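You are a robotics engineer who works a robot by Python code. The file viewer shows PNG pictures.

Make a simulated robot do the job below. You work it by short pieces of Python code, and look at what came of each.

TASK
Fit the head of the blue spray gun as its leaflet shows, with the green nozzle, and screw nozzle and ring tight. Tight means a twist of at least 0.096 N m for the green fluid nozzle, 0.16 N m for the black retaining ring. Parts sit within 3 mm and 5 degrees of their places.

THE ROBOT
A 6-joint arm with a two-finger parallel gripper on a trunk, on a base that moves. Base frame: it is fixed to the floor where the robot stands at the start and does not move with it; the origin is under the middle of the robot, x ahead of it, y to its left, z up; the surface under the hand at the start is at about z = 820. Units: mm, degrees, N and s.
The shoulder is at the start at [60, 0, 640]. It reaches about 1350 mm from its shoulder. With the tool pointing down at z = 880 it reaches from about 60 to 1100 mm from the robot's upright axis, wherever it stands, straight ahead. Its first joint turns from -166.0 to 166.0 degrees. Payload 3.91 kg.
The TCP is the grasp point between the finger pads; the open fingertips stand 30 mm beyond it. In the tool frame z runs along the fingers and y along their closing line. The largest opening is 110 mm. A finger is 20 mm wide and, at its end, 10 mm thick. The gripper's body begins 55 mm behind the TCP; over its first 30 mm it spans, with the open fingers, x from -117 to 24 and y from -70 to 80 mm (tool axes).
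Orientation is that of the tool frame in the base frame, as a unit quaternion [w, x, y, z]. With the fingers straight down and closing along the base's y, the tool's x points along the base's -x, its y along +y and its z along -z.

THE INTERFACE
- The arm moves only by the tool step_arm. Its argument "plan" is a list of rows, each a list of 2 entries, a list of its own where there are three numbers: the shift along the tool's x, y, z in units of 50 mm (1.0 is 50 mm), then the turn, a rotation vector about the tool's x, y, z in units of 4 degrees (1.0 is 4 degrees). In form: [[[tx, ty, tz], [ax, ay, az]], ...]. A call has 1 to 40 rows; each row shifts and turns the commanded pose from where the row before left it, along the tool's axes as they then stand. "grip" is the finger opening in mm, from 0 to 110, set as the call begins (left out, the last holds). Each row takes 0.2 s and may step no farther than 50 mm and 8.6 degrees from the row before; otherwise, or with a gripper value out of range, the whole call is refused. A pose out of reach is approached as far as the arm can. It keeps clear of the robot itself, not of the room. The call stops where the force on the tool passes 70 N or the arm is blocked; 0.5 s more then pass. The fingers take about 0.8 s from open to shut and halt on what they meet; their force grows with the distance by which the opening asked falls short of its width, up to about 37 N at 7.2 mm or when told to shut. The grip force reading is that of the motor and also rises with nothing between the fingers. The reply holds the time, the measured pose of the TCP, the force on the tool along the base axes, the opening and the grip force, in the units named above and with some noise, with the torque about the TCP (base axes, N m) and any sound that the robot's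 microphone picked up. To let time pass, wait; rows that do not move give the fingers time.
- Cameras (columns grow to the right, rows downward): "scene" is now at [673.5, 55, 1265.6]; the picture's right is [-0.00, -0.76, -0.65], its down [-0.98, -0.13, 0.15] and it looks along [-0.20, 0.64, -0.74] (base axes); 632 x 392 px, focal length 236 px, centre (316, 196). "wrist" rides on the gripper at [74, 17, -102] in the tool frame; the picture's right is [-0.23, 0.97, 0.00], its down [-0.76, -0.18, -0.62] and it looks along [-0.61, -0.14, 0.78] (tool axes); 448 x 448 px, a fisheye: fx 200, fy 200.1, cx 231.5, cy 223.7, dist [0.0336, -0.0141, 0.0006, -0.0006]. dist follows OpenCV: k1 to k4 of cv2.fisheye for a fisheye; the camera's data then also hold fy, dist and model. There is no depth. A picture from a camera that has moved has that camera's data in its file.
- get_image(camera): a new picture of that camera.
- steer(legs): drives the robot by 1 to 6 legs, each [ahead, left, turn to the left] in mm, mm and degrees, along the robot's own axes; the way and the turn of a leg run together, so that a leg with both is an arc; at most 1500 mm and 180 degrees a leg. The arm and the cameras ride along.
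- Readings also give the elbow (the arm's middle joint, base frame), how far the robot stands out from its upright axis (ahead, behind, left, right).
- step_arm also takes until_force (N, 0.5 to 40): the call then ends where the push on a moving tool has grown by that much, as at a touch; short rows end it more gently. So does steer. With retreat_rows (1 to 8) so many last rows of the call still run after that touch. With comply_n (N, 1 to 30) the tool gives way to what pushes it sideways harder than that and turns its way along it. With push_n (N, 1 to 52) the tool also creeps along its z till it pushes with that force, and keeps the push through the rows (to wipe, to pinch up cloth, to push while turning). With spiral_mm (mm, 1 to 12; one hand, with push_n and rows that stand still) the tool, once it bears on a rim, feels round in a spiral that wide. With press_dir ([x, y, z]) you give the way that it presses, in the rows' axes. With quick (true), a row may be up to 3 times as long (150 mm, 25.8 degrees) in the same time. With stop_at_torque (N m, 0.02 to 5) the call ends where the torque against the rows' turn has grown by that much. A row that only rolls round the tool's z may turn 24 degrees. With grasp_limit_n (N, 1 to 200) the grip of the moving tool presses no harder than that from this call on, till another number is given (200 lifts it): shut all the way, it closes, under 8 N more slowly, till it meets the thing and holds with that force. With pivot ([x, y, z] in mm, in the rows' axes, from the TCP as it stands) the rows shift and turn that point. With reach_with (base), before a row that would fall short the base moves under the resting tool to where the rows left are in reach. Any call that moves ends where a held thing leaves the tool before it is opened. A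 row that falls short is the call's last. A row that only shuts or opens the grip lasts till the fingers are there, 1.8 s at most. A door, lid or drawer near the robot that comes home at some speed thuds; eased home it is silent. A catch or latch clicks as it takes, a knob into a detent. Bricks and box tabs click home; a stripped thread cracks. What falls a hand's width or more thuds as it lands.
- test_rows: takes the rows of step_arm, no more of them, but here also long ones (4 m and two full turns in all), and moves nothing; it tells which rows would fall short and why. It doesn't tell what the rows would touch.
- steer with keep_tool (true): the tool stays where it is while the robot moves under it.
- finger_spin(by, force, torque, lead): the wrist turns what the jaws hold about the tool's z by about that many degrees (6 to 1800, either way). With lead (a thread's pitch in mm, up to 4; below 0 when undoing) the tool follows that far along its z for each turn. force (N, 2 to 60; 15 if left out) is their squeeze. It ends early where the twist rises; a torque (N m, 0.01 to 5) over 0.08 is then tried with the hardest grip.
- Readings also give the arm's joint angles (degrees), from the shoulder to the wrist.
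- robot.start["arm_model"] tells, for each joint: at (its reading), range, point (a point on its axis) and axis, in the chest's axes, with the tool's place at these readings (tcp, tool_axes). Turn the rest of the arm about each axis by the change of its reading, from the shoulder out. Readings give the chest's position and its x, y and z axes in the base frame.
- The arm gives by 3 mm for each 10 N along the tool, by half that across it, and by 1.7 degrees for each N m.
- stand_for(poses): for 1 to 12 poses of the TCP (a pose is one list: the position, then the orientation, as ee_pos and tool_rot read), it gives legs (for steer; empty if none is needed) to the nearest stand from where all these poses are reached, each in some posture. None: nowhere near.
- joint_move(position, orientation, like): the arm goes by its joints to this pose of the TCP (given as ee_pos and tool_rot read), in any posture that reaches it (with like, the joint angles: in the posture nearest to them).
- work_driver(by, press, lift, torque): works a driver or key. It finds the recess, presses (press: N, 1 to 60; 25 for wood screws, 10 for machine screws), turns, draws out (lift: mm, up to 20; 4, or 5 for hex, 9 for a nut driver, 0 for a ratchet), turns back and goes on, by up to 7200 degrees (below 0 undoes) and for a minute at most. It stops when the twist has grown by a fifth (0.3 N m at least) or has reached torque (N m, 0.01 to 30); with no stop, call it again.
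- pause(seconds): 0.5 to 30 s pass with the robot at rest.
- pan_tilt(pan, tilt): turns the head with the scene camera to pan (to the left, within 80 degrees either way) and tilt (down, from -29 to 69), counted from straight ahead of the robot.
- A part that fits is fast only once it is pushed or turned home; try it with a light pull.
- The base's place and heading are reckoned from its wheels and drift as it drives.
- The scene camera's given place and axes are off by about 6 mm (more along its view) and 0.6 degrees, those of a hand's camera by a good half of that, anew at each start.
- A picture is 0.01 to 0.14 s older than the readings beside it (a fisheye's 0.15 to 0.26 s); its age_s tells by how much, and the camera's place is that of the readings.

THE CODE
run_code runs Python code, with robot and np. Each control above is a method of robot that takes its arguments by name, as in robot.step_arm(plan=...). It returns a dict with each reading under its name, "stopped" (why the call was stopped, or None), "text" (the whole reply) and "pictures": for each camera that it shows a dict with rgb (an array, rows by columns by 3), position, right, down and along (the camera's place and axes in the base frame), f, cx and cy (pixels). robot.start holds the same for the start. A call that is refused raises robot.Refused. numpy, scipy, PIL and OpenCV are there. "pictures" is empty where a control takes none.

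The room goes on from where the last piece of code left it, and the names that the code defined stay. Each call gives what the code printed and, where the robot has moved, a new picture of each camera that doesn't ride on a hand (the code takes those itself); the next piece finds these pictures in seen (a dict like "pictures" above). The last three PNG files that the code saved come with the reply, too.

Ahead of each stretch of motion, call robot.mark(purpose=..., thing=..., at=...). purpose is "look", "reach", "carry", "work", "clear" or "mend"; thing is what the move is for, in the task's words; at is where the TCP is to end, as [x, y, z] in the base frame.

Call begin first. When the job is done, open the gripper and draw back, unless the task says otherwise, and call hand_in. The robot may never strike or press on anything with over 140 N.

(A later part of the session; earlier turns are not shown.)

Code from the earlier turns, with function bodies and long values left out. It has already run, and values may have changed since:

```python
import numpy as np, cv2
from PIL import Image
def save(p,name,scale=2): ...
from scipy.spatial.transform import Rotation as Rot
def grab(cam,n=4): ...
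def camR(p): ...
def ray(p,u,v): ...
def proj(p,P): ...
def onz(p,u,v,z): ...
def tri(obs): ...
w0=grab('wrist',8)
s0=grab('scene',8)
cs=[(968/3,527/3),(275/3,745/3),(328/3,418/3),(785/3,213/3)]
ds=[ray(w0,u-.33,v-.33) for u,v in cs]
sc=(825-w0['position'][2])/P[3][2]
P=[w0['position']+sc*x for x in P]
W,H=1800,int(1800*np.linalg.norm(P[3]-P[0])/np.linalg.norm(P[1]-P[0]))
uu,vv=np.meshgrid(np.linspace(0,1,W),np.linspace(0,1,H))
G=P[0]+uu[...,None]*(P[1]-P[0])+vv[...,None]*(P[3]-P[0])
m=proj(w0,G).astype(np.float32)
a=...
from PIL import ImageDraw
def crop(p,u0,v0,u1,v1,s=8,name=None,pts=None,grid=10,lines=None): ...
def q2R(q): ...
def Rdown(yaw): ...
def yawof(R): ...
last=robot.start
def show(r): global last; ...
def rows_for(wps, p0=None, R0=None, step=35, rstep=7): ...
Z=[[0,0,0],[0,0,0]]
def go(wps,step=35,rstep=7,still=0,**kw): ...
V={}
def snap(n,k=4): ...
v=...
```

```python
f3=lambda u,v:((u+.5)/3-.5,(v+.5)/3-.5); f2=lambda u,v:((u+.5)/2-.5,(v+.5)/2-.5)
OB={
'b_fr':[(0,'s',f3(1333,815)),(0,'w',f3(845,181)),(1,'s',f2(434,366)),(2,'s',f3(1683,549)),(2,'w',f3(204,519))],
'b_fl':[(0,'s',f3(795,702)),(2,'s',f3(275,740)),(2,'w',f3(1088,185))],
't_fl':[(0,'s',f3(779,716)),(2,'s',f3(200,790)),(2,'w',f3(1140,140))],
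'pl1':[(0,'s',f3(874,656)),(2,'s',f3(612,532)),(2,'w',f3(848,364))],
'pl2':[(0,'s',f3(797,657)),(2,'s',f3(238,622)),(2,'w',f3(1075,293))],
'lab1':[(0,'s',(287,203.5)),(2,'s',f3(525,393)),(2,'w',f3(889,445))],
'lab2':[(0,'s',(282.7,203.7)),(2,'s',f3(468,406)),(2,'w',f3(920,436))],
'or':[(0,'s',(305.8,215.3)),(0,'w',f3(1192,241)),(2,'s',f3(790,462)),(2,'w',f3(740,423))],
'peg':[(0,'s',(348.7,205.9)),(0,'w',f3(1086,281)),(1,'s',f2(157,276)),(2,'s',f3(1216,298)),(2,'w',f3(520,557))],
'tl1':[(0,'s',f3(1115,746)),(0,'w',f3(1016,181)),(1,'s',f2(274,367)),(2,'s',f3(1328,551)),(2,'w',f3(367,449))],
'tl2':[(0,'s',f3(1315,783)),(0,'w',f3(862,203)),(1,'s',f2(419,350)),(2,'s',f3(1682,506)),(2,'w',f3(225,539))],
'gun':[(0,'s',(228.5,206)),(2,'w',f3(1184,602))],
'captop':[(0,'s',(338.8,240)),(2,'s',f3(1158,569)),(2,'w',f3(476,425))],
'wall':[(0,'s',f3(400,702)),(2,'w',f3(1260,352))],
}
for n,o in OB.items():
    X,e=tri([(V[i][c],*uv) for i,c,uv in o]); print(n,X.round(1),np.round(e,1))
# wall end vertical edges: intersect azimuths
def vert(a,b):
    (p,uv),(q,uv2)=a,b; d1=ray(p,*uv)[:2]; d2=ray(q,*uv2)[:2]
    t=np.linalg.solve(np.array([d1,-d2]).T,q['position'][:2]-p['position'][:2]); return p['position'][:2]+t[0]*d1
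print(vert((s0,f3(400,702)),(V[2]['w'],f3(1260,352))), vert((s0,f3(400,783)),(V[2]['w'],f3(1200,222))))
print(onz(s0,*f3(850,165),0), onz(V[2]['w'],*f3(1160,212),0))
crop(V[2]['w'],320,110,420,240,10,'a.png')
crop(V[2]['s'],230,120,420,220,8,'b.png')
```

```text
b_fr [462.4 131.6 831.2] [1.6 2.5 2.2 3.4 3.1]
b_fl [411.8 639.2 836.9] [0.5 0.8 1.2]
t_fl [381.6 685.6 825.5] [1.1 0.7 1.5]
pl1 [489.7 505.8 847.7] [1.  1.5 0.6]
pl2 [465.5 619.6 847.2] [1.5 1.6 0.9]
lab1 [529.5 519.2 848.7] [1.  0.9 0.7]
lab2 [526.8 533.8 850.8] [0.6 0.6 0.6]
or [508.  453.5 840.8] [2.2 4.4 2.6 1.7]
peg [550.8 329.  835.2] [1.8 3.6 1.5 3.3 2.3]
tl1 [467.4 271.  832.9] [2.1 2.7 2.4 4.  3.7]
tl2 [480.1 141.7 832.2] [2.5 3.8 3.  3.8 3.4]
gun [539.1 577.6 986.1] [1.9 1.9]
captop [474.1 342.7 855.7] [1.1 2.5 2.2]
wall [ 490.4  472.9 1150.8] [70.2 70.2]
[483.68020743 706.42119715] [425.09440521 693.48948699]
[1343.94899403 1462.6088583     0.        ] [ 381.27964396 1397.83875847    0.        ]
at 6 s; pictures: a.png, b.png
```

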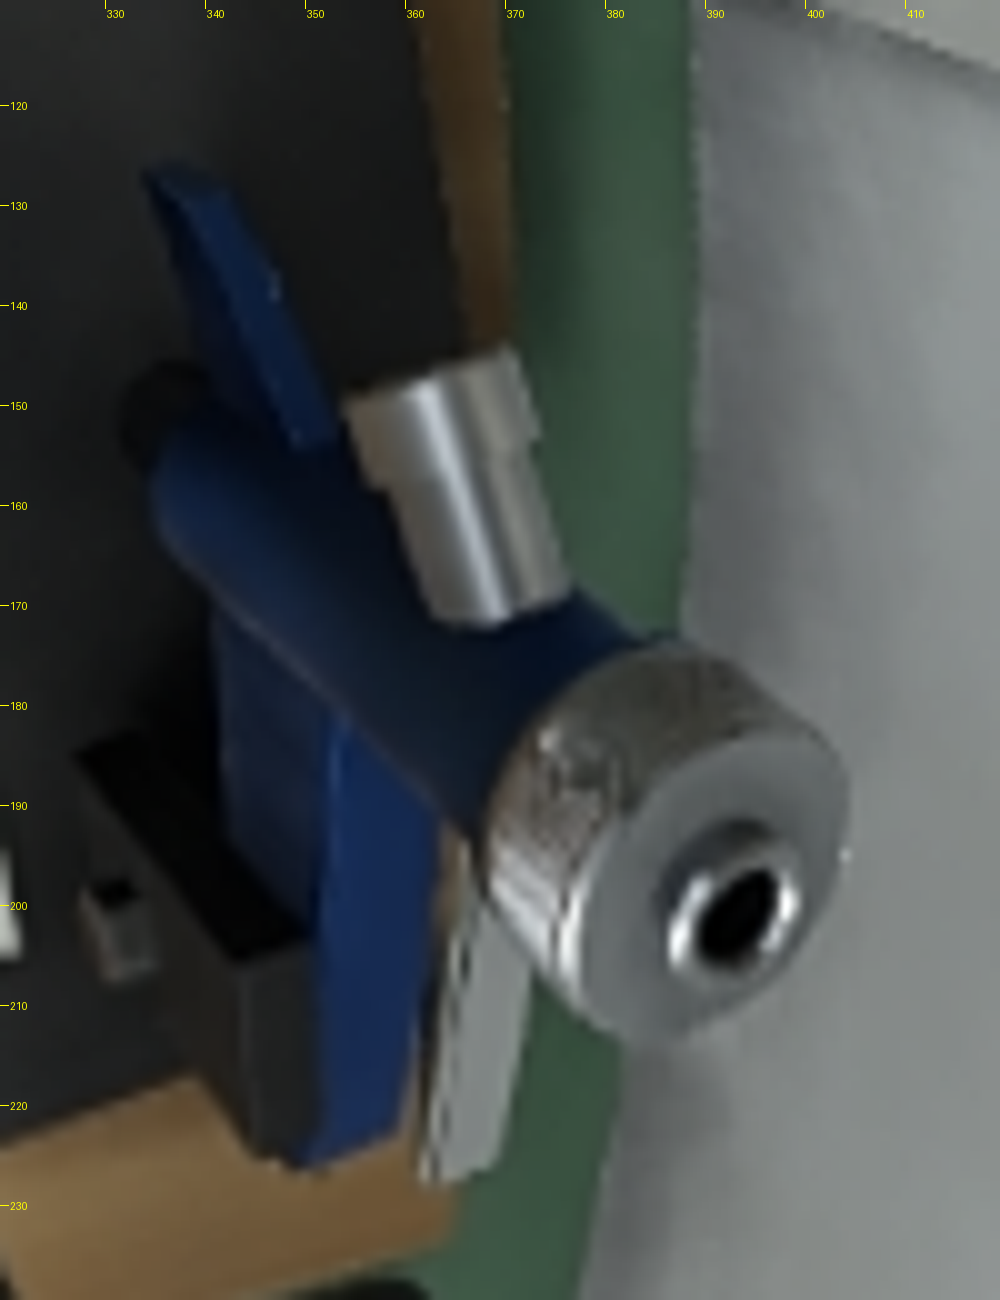

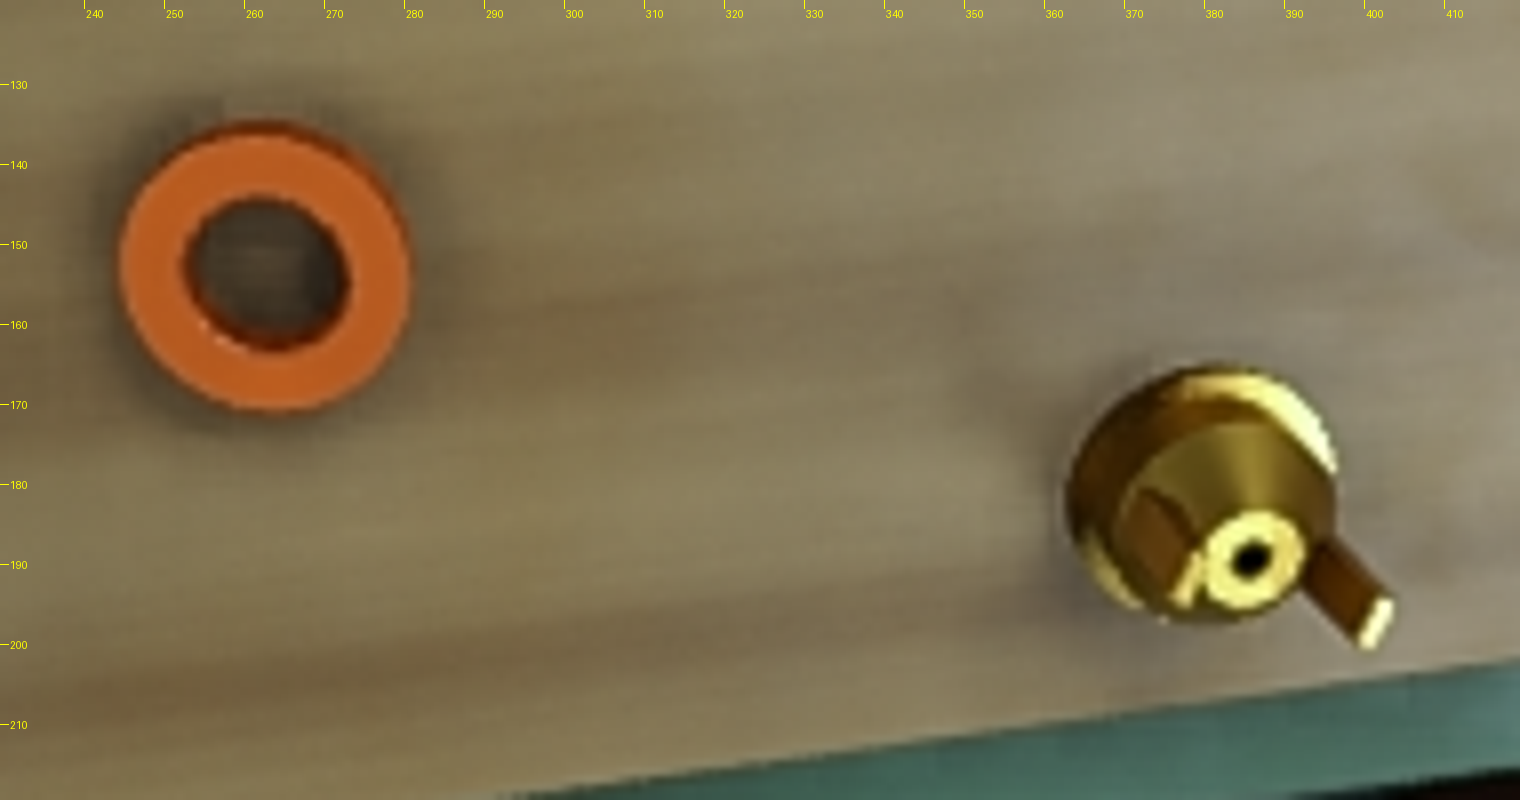

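```python
from scipy.optimize import least_squares
from scipy.ndimage import map_coordinates, gaussian_filter
NOM={c:(V[2]['R'].T@(V[2][c]['position']-V[2]['p']),V[2]['R'].T@camR(V[2][c])) for c in 'sw'}
NOM['s0']=(V[0]['R'].T@(V[0]['s']['position']-V[0]['p']),V[0]['R'].T@camR(V[0]['s']))
for k in NOM: NOM[k]=(NOM[k][0],Rot.from_matrix(NOM[k][1]).as_matrix())
PAR={'cs':np.zeros(6),'cw':np.zeros(6),'cs0':np.zeros(6)}
PRI={'cs':(np.zeros(6),np.array([4,4,6,.5,.5,.5])),'cw':(np.zeros(6),np.array([2.2,2.2,3.5,.3,.3,.3])),'cs0':(np.zeros(6),np.array([1.5,1.5,1.5,.15,.15,.15]))}
def rv(d): return cv2.Rodrigues(np.radians(np.asarray(d,float)))[0]
def addview(i):
    k='v%s'%i
    if k not in PAR: PAR[k]=np.zeros(6); PRI[k]=(np.zeros(6),np.array([.4,.4,.4,.1,.1,.1]))
def tool(i,P=None):
    P=P or PAR; e=P.get('v%s'%i,np.zeros(6)); return V[i]['p']+e[:3],rv(e[3:])@V[i]['R']
def cam(i,c,P=None,local=False):
    P=P or PAR; p,R=tool(i,P)
    if local: p,R=np.zeros(3),np.eye(3)
    t,Rc=NOM['s0' if (i==0 and c=='s') else c]; e=P['c'+c]+(P['cs0'] if (i==0 and c=='s') else 0)
    M=R@Rc@rv(e[3:]); o=dict(V[i][c]); o.update(position=p+R@(t+Rc@e[:3]),right=M[:,0],down=M[:,1],along=M[:,2]); return o
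OB.pop('wall',None)
for i in V: addview(i)
for n,o in OB.items(): PAR['p_'+n]=tri([(V[i][c],*uv) for i,c,uv in o])[0]
def solve(resf,keys,loss='soft_l1',verbose=True):
    sz=[len(PAR[k]) for k in keys]; ix=np.r_[0,np.cumsum(sz)]
    def un(x):
        P=dict(PAR)
        for j,k in enumerate(keys): P[k]=x[ix[j]:ix[j+1]]
        return P
    def f(x):
        P=un(x); r=resf(P); r=np.sign(r)*np.sqrt(2*1.5**2*np.log1p(r*r/(2*1.5**2)))
        return np.concatenate([r]+[(P[k]-PRI[k][0])/PRI[k][1] for k in keys if k in PRI])
    s=least_squares(f,np.concatenate([PAR[k] for k in keys]).astype(float),max_nfev=25,x_scale='jac')
    PAR.update(un(s.x)); sd=np.sqrt(np.diag(np.linalg.pinv(s.jac.T@s.jac)))
    return {k:sd[ix[j]:ix[j+1]] for j,k in enumerate(keys)}
def res_pts(P):
    C={}; r=[]
    for n,o in OB.items():
        for i,c,uv in o:
            if (i,c) not in C: C[i,c]=cam(i,c,P)
            r.append((proj(C[i,c],P['p_'+n])-uv)/.5)
    r.append(np.array([P['p_b_fr'][2]-P['p_b_fl'][2],P['p_b_fr'][2]-P['p_tl1'][2],P['p_b_fr'][2]-P['p_tl2'][2],P['p_lab1'][2]-P['p_lab2'][2],P['p_lab1'][2]-P['p_pl1'][2],P['p_pl2'][2]-P['p_pl1'][2]])/.3)
    return np.concatenate(r)
np.set_printoptions(precision=2,suppress=True,linewidth=160)
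sd=solve(res_pts,list(PAR))
for k in PAR: print(k,PAR[k],sd[k])
print(np.std(res_pts(PAR)))
```

```text
cs [ 1.49 -2.7  -5.7   0.04 -0.    0.04] [1.83 2.52 1.81 0.21 0.12 0.13]
cw [ 1.18 -0.68 -1.82 -0.09  0.04  0.07] [1.68 1.86 2.3  0.23 0.17 0.12]
cs0 [ 0.11  0.19 -0.6   0.    0.03  0.06] [1.28 1.2  1.29 0.13 0.12 0.13]
v0 [ 0.01  0.06  0.12  0.07  0.01 -0.03] [0.39 0.39 0.4  0.08 0.09 0.09]
v1 [ 0.01 -0.04 -0.1  -0.05 -0.01  0.02] [0.39 0.39 0.39 0.08 0.09 0.09]
v2 [-0.02 -0.02 -0.02 -0.01  0.    0.  ] [0.39 0.4  0.39 0.09 0.1  0.09]
p_b_fr [464.18 130.12 832.48] [2.62 1.86 2.02]
p_b_fl [411.09 645.4  832.47] [2.55 2.33 2.04]
p_t_fl [380.48 693.07 820.87] [2.81 3.19 2.92]
p_pl1 [490.55 508.83 843.82] [2.46 1.91 2.24]
p_pl2 [465.43 625.02 843.82] [2.48 2.22 2.25]
p_lab1 [532.02 522.89 843.84] [2.47 1.92 2.24]
p_lab2 [529.06 538.6  843.9 ] [2.46 1.95 2.25]
p_or [509.37 454.91 839.34] [2.47 1.86 2.36]
p_peg [553.49 328.86 835.55] [2.52 1.85 2.13]
p_tl1 [469.01 270.47 832.52] [2.54 1.85 2.03]
p_tl2 [481.77 140.19 832.56] [2.61 1.85 2.03]
p_gun [541.29 583.51 985.25] [2.59 2.47 2.44]
p_captop [475.31 341.29 853.33] [2.49 1.88 2.15]
0.5717441662500025
at 6 s; pictures: none, as the robot has not moved
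```

```python
def fingerlines(g):
    L=[]
    for s in (-1,1):
        y0=s*g/2;y1=s*(g/2+10)
        L.append([[-10,y0,30],[10,y0,30],[10,y1,30],[-10,y1,30],[-10,y0,30]])
        for x in (-10,10): L.append([[x,y0,z] for z in np.linspace(30,-15,10)])
        L.append([[0,y0,z] for z in np.linspace(30,-15,10)])
    return L
cs_=cam(2,'s',local=True); cw_=cam(2,'w',local=True)
def bright(p,g=.6):
    q=dict(p); q['rgb']=(255*(p['rgb']/255.)**g).astype(np.uint8); return q
crop(bright(cs_),80,230,500,392,4,'a.png',lines=[proj(cs_,l) for l in fingerlines(60.1)],grid=20)
crop(bright(cw_),135,165,335,285,8,'b.png',lines=[proj(cw_,l) for l in fingerlines(60.1)])
cs_=cam(1,'s',local=True)
crop(bright(cs_),0,220,632,392,3,'c.png',lines=[proj(cs_,l) for l in fingerlines(109.9)],grid=20)
```

```text
at 6 s; pictures: a.png, b.png, c.png
```

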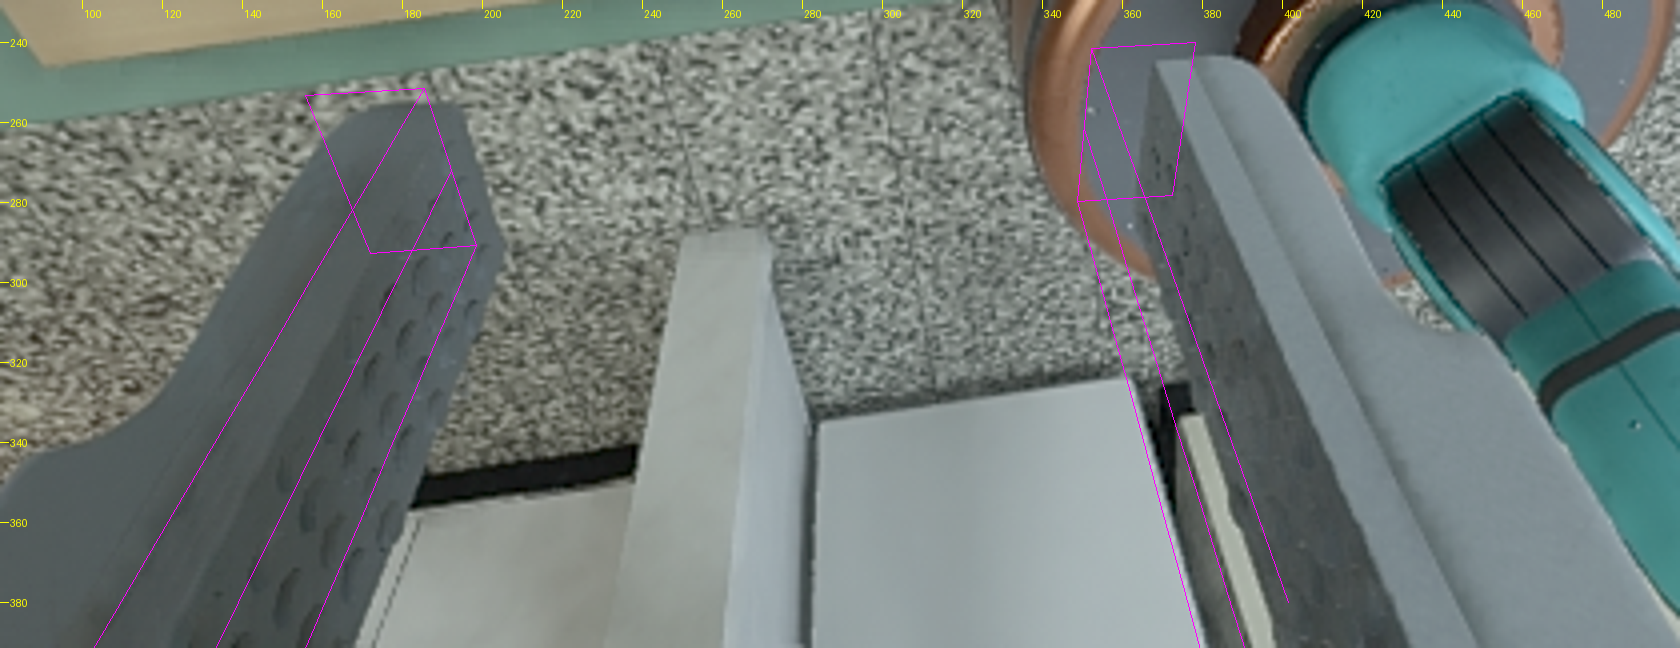

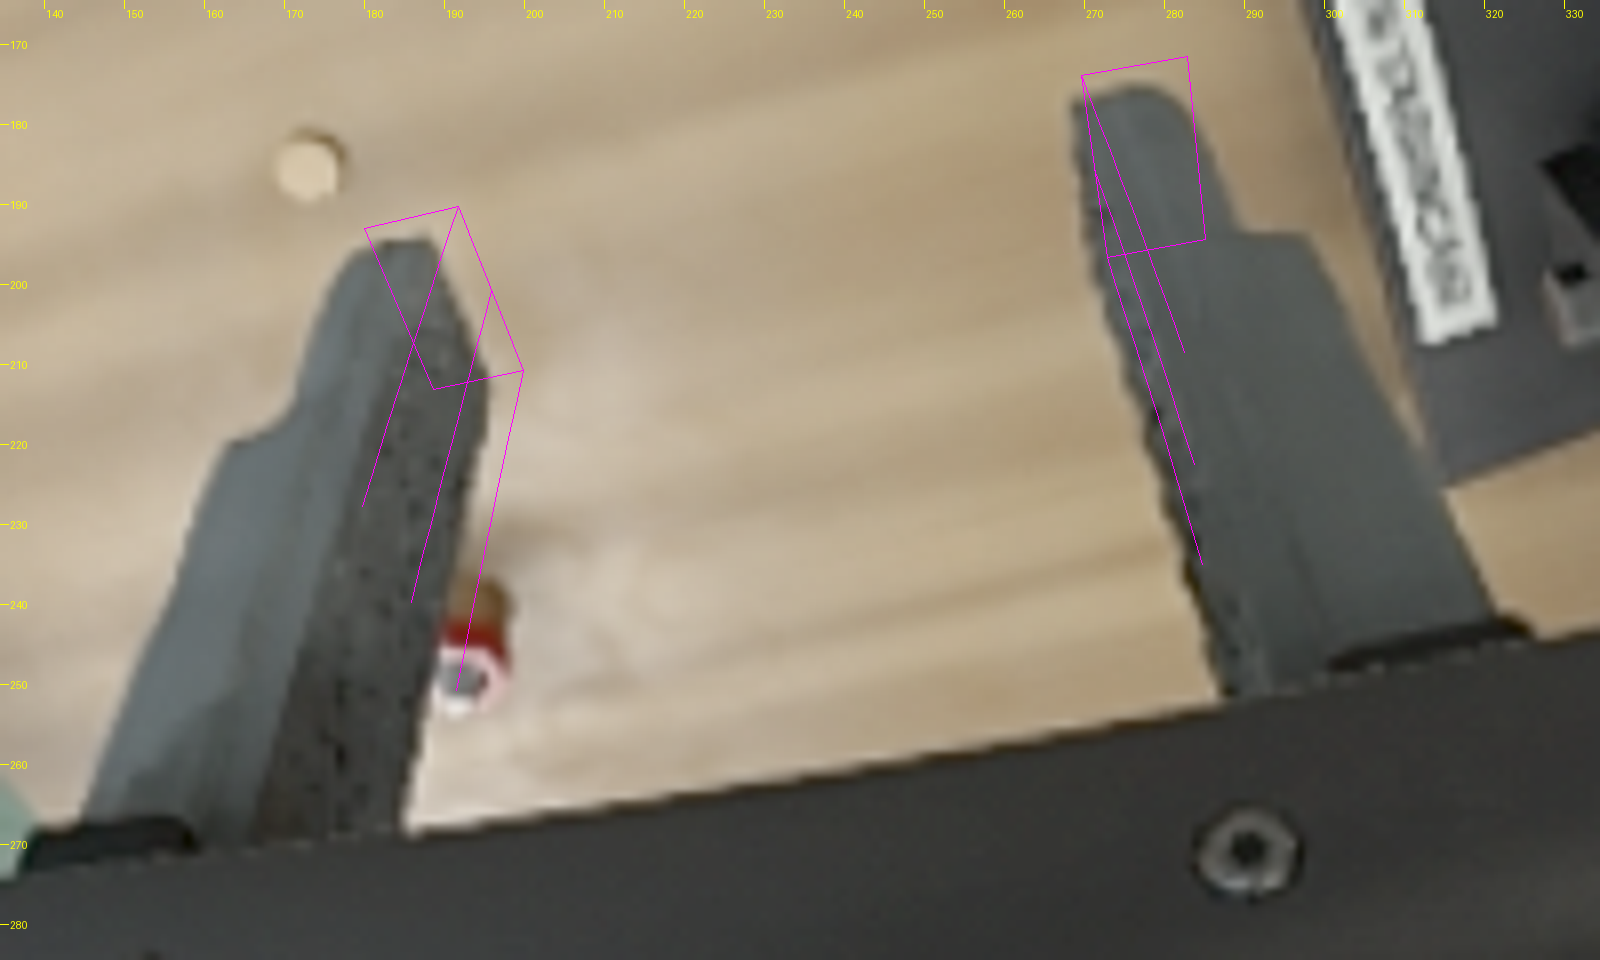

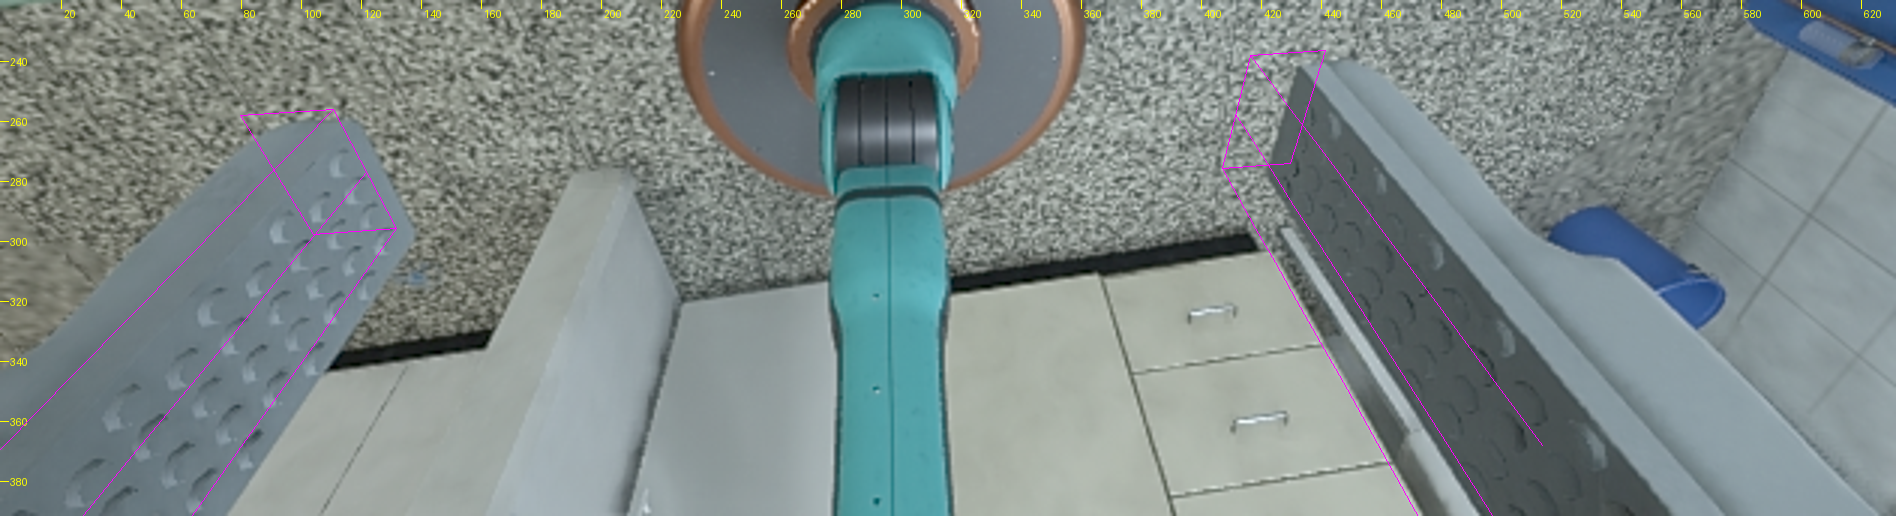

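```python
FO=[(2,'s',-1,1,(194.5,255.7)),(2,'s',1,1,(205.5,293.2)),(2,'s',-1,-1,(368.5,244.5)),(2,'s',1,-1,(363.8,279.5)),
(1,'s',-1,1,(118.5,259.2)),(1,'s',1,1,(138.2,297.8)),(1,'s',-1,-1,(432.2,241.2)),(1,'s',1,-1,(422.2,276.8)),
(2,'w',1,-1,(188.3,194.0)),(2,'w',-1,-1,(195.8,212)),(2,'w',1,1,(268.3,177)),
(0,'w',1,-1,f3(483,604)),(0,'w',-1,-1,f3(509,655)),(0,'w',1,1,f3(904,516)),(0,'w',-1,1,f3(907,575))]
PAR['fin']=np.array([9.,0,30]); PRI['fin']=(np.array([9.,0,30]),np.array([2,1.5,1.]))
def res_fin(P):
    hw,dg,zt=P['fin']; C={c:cam(2,c,P,True) for c in 'sw'}
    return np.concatenate([(proj(C[c],[sx*hw,sy*(V[i]['g']/2+dg),zt])-uv)/.7 for i,c,sx,sy,uv in FO])
sd=solve(lambda P:np.r_[res_pts(P),res_fin(P)],list(PAR))
for k in PAR: print(k,PAR[k],sd[k])
print(np.std(res_pts(PAR)),res_fin(PAR))
```

```text
cs [-3.38 -3.15 -4.55 -0.05  0.13  0.06] [0.26 0.57 0.87 0.18 0.11 0.09]
cw [ 2.59 -2.43 -2.13 -0.14  0.31  0.22] [0.49 0.76 1.03 0.2  0.14 0.1 ]
cs0 [ 0.32 -0.4   0.01  0.05  0.03  0.03] [1.16 1.14 1.15 0.13 0.11 0.13]
v0 [-0.01 -0.01  0.01  0.    0.01 -0.02] [0.39 0.39 0.39 0.08 0.09 0.09]
v1 [ 0.06 -0.02 -0.05 -0.01 -0.02  0.  ] [0.39 0.39 0.39 0.08 0.09 0.09]
v2 [-0.04  0.03  0.03  0.02  0.01 -0.  ] [0.39 0.4  0.39 0.09 0.1  0.09]
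p_b_fr [463.52 133.86 831.02] [0.96 0.89 1.17]
p_b_fl [410.4  649.64 830.99] [1.11 1.49 1.2 ]
p_t_fl [379.12 698.39 818.39] [1.65 2.54 2.27]
p_pl1 [490.15 513.01 842.66] [0.84 0.82 1.33]
p_pl2 [464.99 628.96 842.63] [0.97 1.33 1.35]
p_lab1 [531.62 526.92 842.71] [0.8  0.83 1.34]
p_lab2 [528.66 542.59 842.78] [0.81 0.89 1.35]
p_or [508.97 458.95 838.48] [0.81 0.68 1.58]
p_peg [552.94 333.02 833.84] [0.8  0.7  1.28]
p_tl1 [468.34 274.46 831.05] [0.87 0.77 1.18]
p_tl2 [481.16 143.98 831.11] [0.94 0.86 1.19]
p_gun [541.13 587.1  984.35] [1.23 1.71 1.69]
p_captop [474.78 345.41 852.11] [0.83 0.75 1.41]
fin [ 9.25  1.03 29.77] [0.13 0.23 0.88]
0.6654815871716755 [-0.26 -0.12  0.6  -1.35 -0.41  0.51 -0.42  1.47 -0.02  1.59 -0.66 -0.68  0.21 -0.45 -0.19 -0.9  -0.23 -0.36  0.07  0.86 -0.02 -0.24 -0.83 -0.54 -0.53  0.42
 -0.29 -0.8  -0.28  1.24]
at 6 s; pictures: none, as the robot has not moved
```

```python
robot.mark(purpose='reach',thing='orange ring',at=[509,459,863])
go([([509,459,885],0)],step=25,grip=46)
v=snap(3); addview(3); save(v['s'],'a.png',3); save(v['w'],'b.png',3)
for c in 'sw':
    C=cam(3,c); print(c,{n:(proj(C,PAR['p_'+n])*3+1).round().tolist() for n in OB})
```

```text
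t 7.8 pos [506.1, 457.0, 886.0] yaw -0.0 zax [ 0. -0. -1.] F [-0.4, 0.3, -0.1] M [0.0, -0.02, 0.03] w 46.1 gf 0.0 stop None
   joint angles: [-45.8, 5.4, 0.0, 103.4, -0.3, 70.9, 45.9]
   joints allow a turn about the tool's z of: [120.0, -210.0]
s {'b_fr': [2324.0, 765.0], 'b_fl': [-90.0, 1141.0], 't_fl': [-169.0, 1173.0], 'pl1': [482.0, 848.0], 'pl2': [-279.0, 1026.0], 'lab1': [250.0, 606.0], 'lab2': [118.0, 634.0], 'or': [845.0, 706.0], 'peg': [1744.0, 375.0], 'tl1': [1771.0, 792.0], 'tl2': [2360.0, 704.0], 'gun': [2748.0, -274.0], 'captop': [1549.0, 883.0]}
w {'b_fr': [60.0, 649.0], 'b_fl': [1244.0, 190.0], 't_fl': [1292.0, 133.0], 'pl1': [887.0, 470.0], 'pl2': [1229.0, 358.0], 'lab1': [939.0, 593.0], 'lab2': [987.0, 576.0], 'or': [700.0, 562.0], 'peg': [409.0, 728.0], 'tl1': [198.0, 583.0], 'tl2': [85.0, 671.0], 'gun': [1364.0, 982.0], 'captop': [301.0, 577.0]}
at 8 s; pictures: scene, a.png, b.png
```

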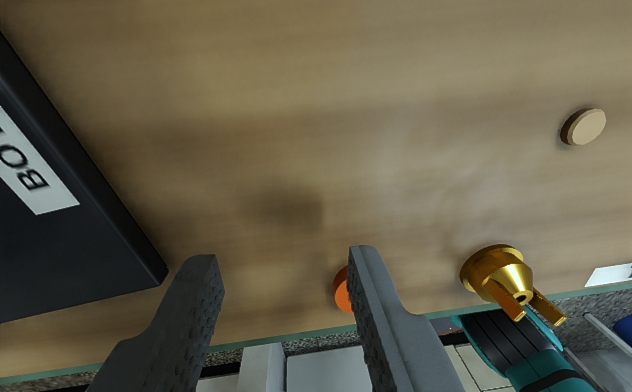

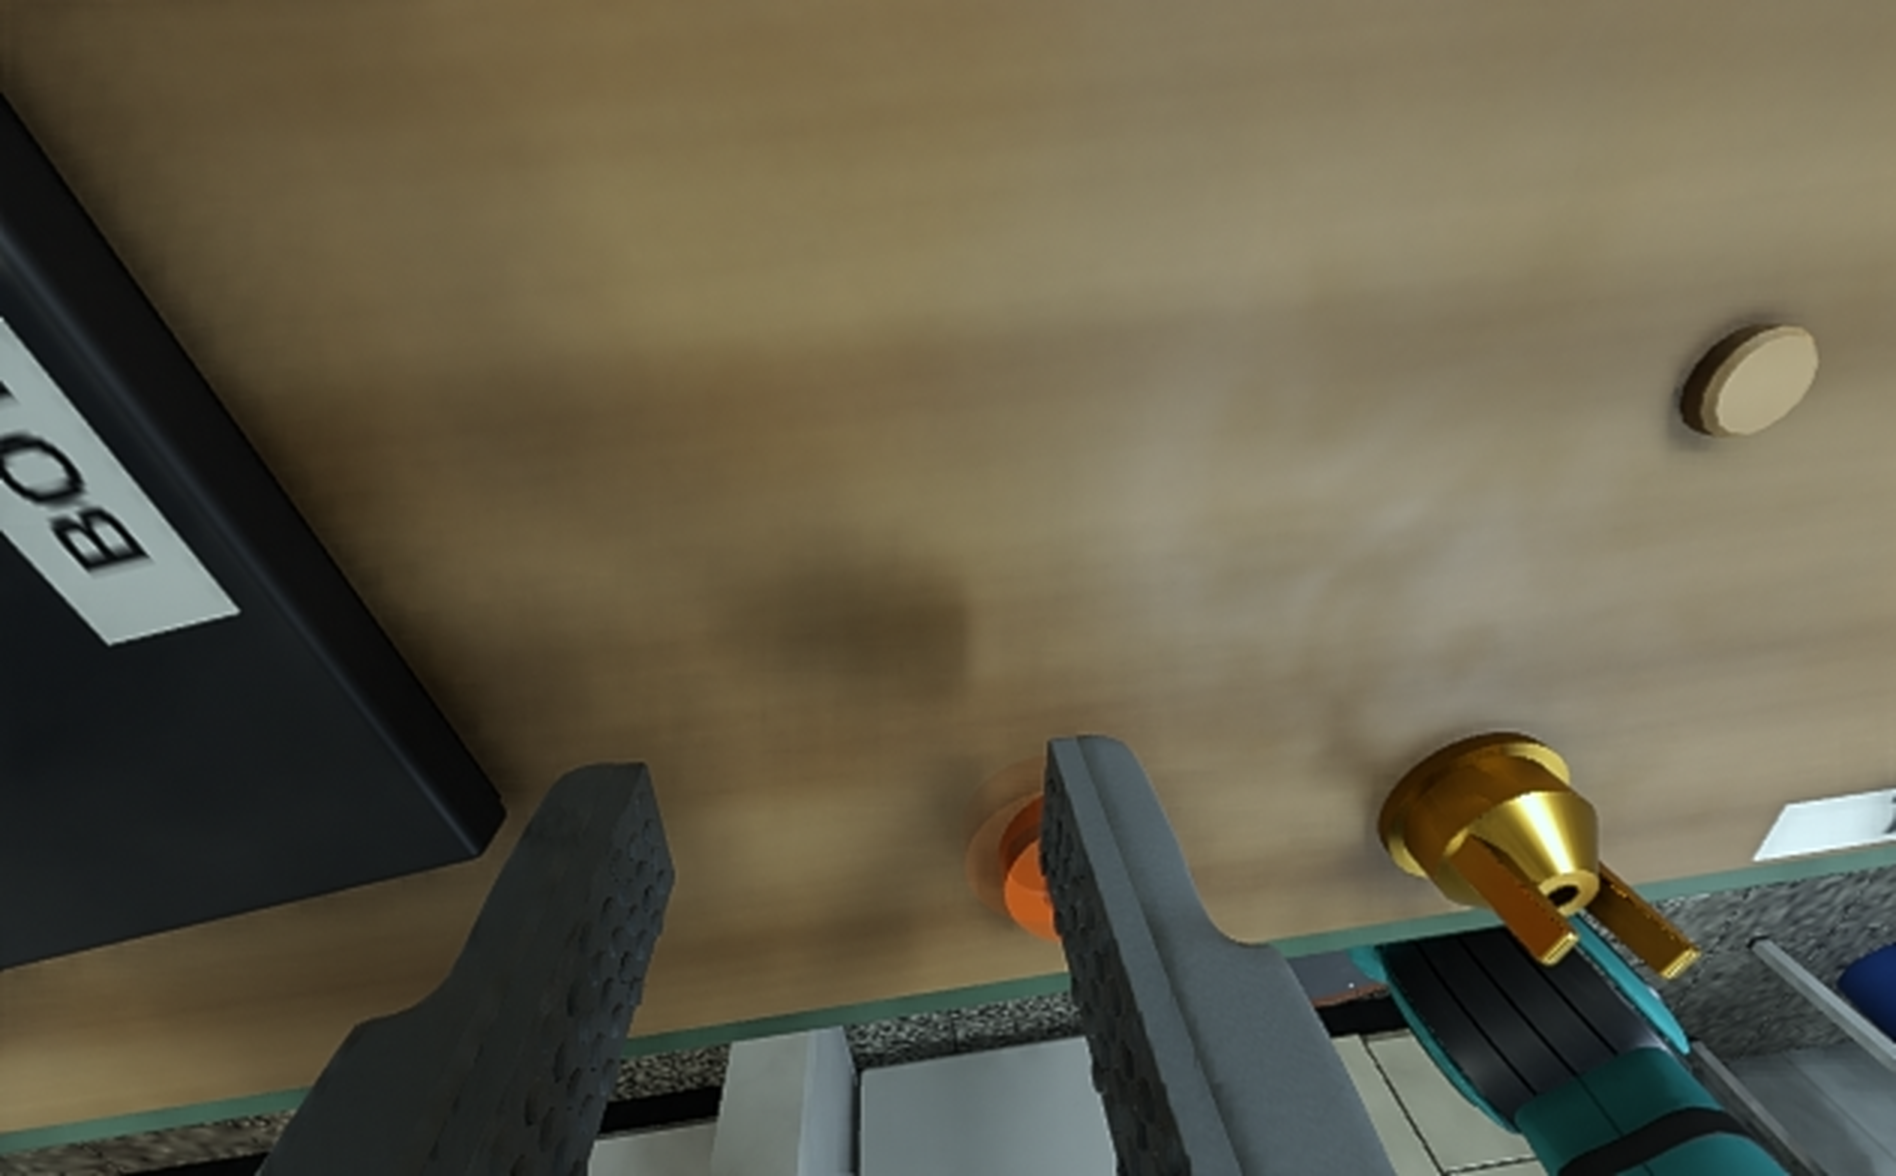

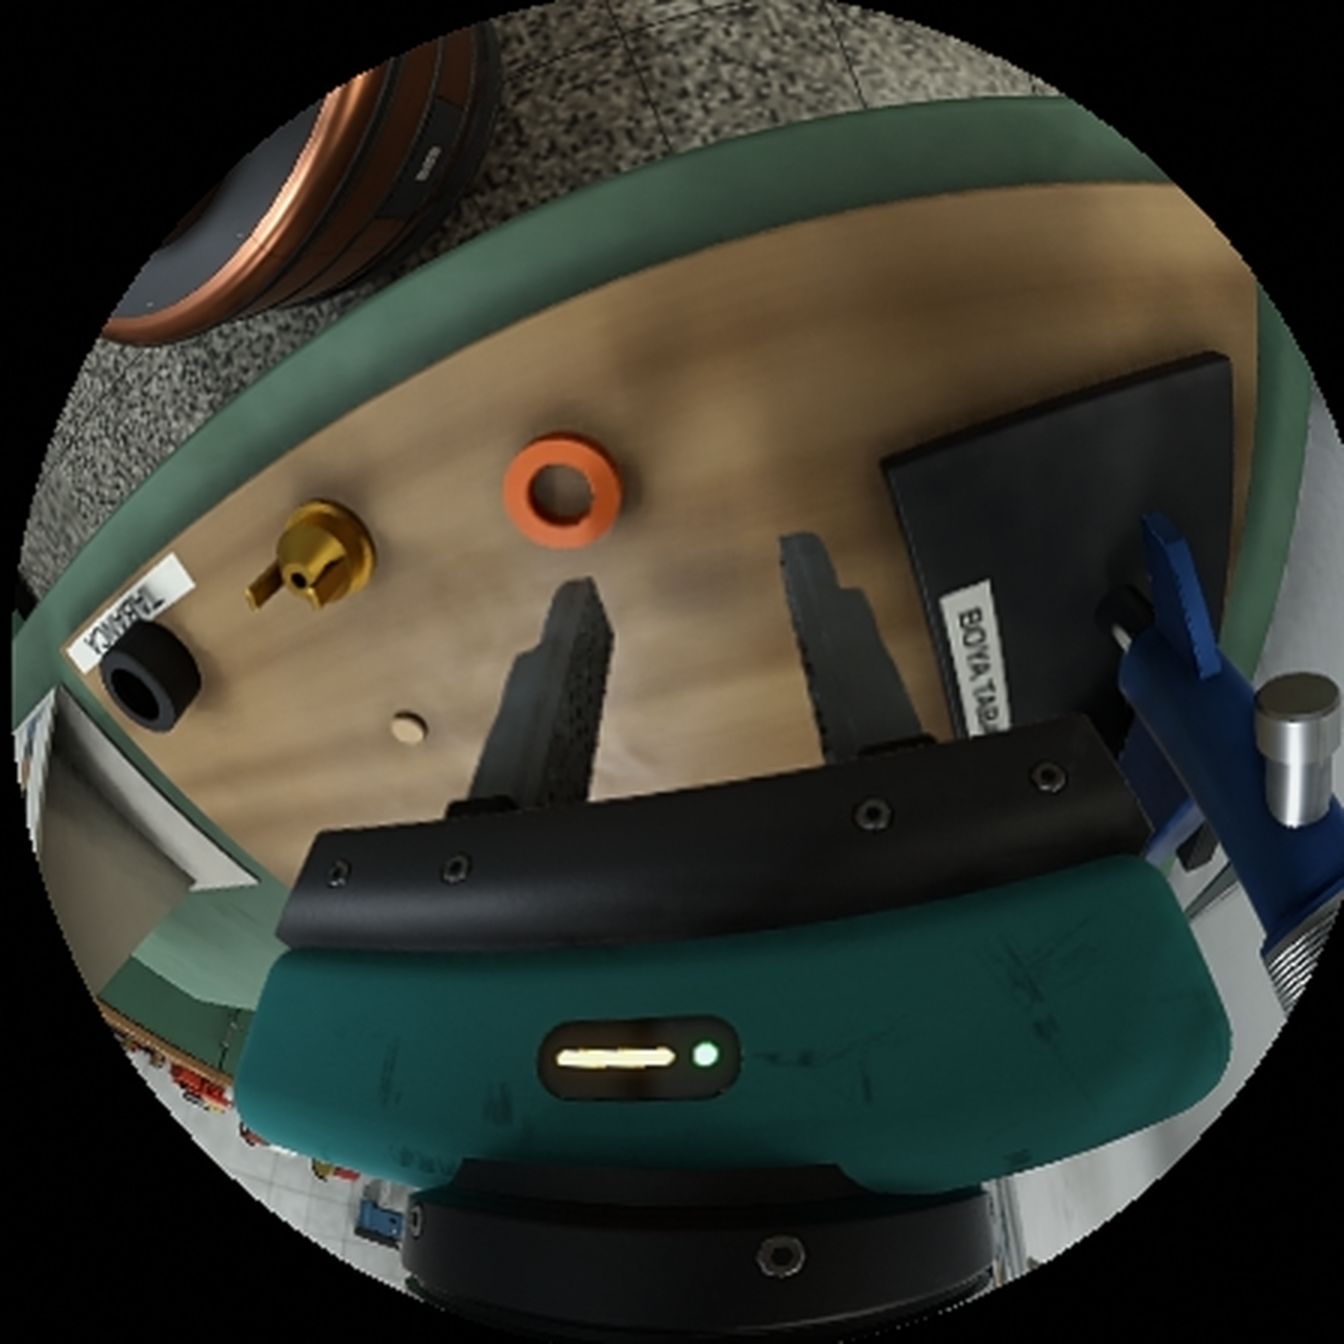

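```python
old3=V[3]
show(robot.pause(seconds=0.5))
v=snap(3); save(v['s'],'a.png',2); save(v['w'],'b.png',3)
print(old3['w']['position'],v['w']['position'],old3['s']['position'],v['s']['position'])
for i in V:
    v=V[i]; print(v['R'].T@(v['s']['position']-v['p']), v['R'].T@(v['w']['position']-v['p']), v['r']['robot x, y, heading'], v['r']['chest position'], v['r']['chest axes'])
print(onz(cam(3,'w'),*f3(561,495),838))
```

```text
t 8.5 pos [506.0, 457.3, 885.7] yaw -0.0 zax [ 0. -0. -1.] F [-0.1, 0.1, 0.3] M [-0.02, 0.0, -0.02] w 46.1 gf 0.0 stop None
   mean force: [0.09, 0.03, -0.07]
   joint angles: [-45.8, 5.4, 0.0, 103.4, -0.3, 70.9, 45.9]
[431.7 473.6 986.4] [431.7 473.7 986.4] [568.32 448.18 919.35] [568.3 448.3 919.4]
[-90.79  64.01 -55.05] [  74.5    16.2  -101.02] [-1.7, -0.9, -0.1] [61.2, 0.7, 639.5] [[1.0, 0.0, -0.0026], [0.0, 1.0, 0.0], [0.0026, 0.0, 1.0]]
[-62.13  -8.93 -33.94] [  74.4    16.3  -101.02] [-1.7, -0.9, -0.1] [61.2, 0.7, 639.5] [[1.0, 0.0, -0.0026], [0.0, 1.0, 0.0], [0.0026, 0.0, 1.0]]
[-61.36  -9.03 -34.66] [  74.01   15.21 -102.77] [-1.7, -0.9, -0.1] [61.7, 0.3, 638.9] [[1.0, 0.0, -0.0025], [-0.0001, 1.0, -0.0015], [0.0025, 0.0015, 1.0]]
[-62.43  -9.07 -33.43] [  73.9    16.2  -101.03] [-1.7, -0.9, -0.1] [61.8, 0.5, 638.9] [[1.0, 0.0, -0.0027], [0.0, 1.0, -0.0018], [0.0027, 0.0018, 1.0]]
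[479.77 427.51 838.  ]
at 8 s; pictures: scene, a.png, b.png
```

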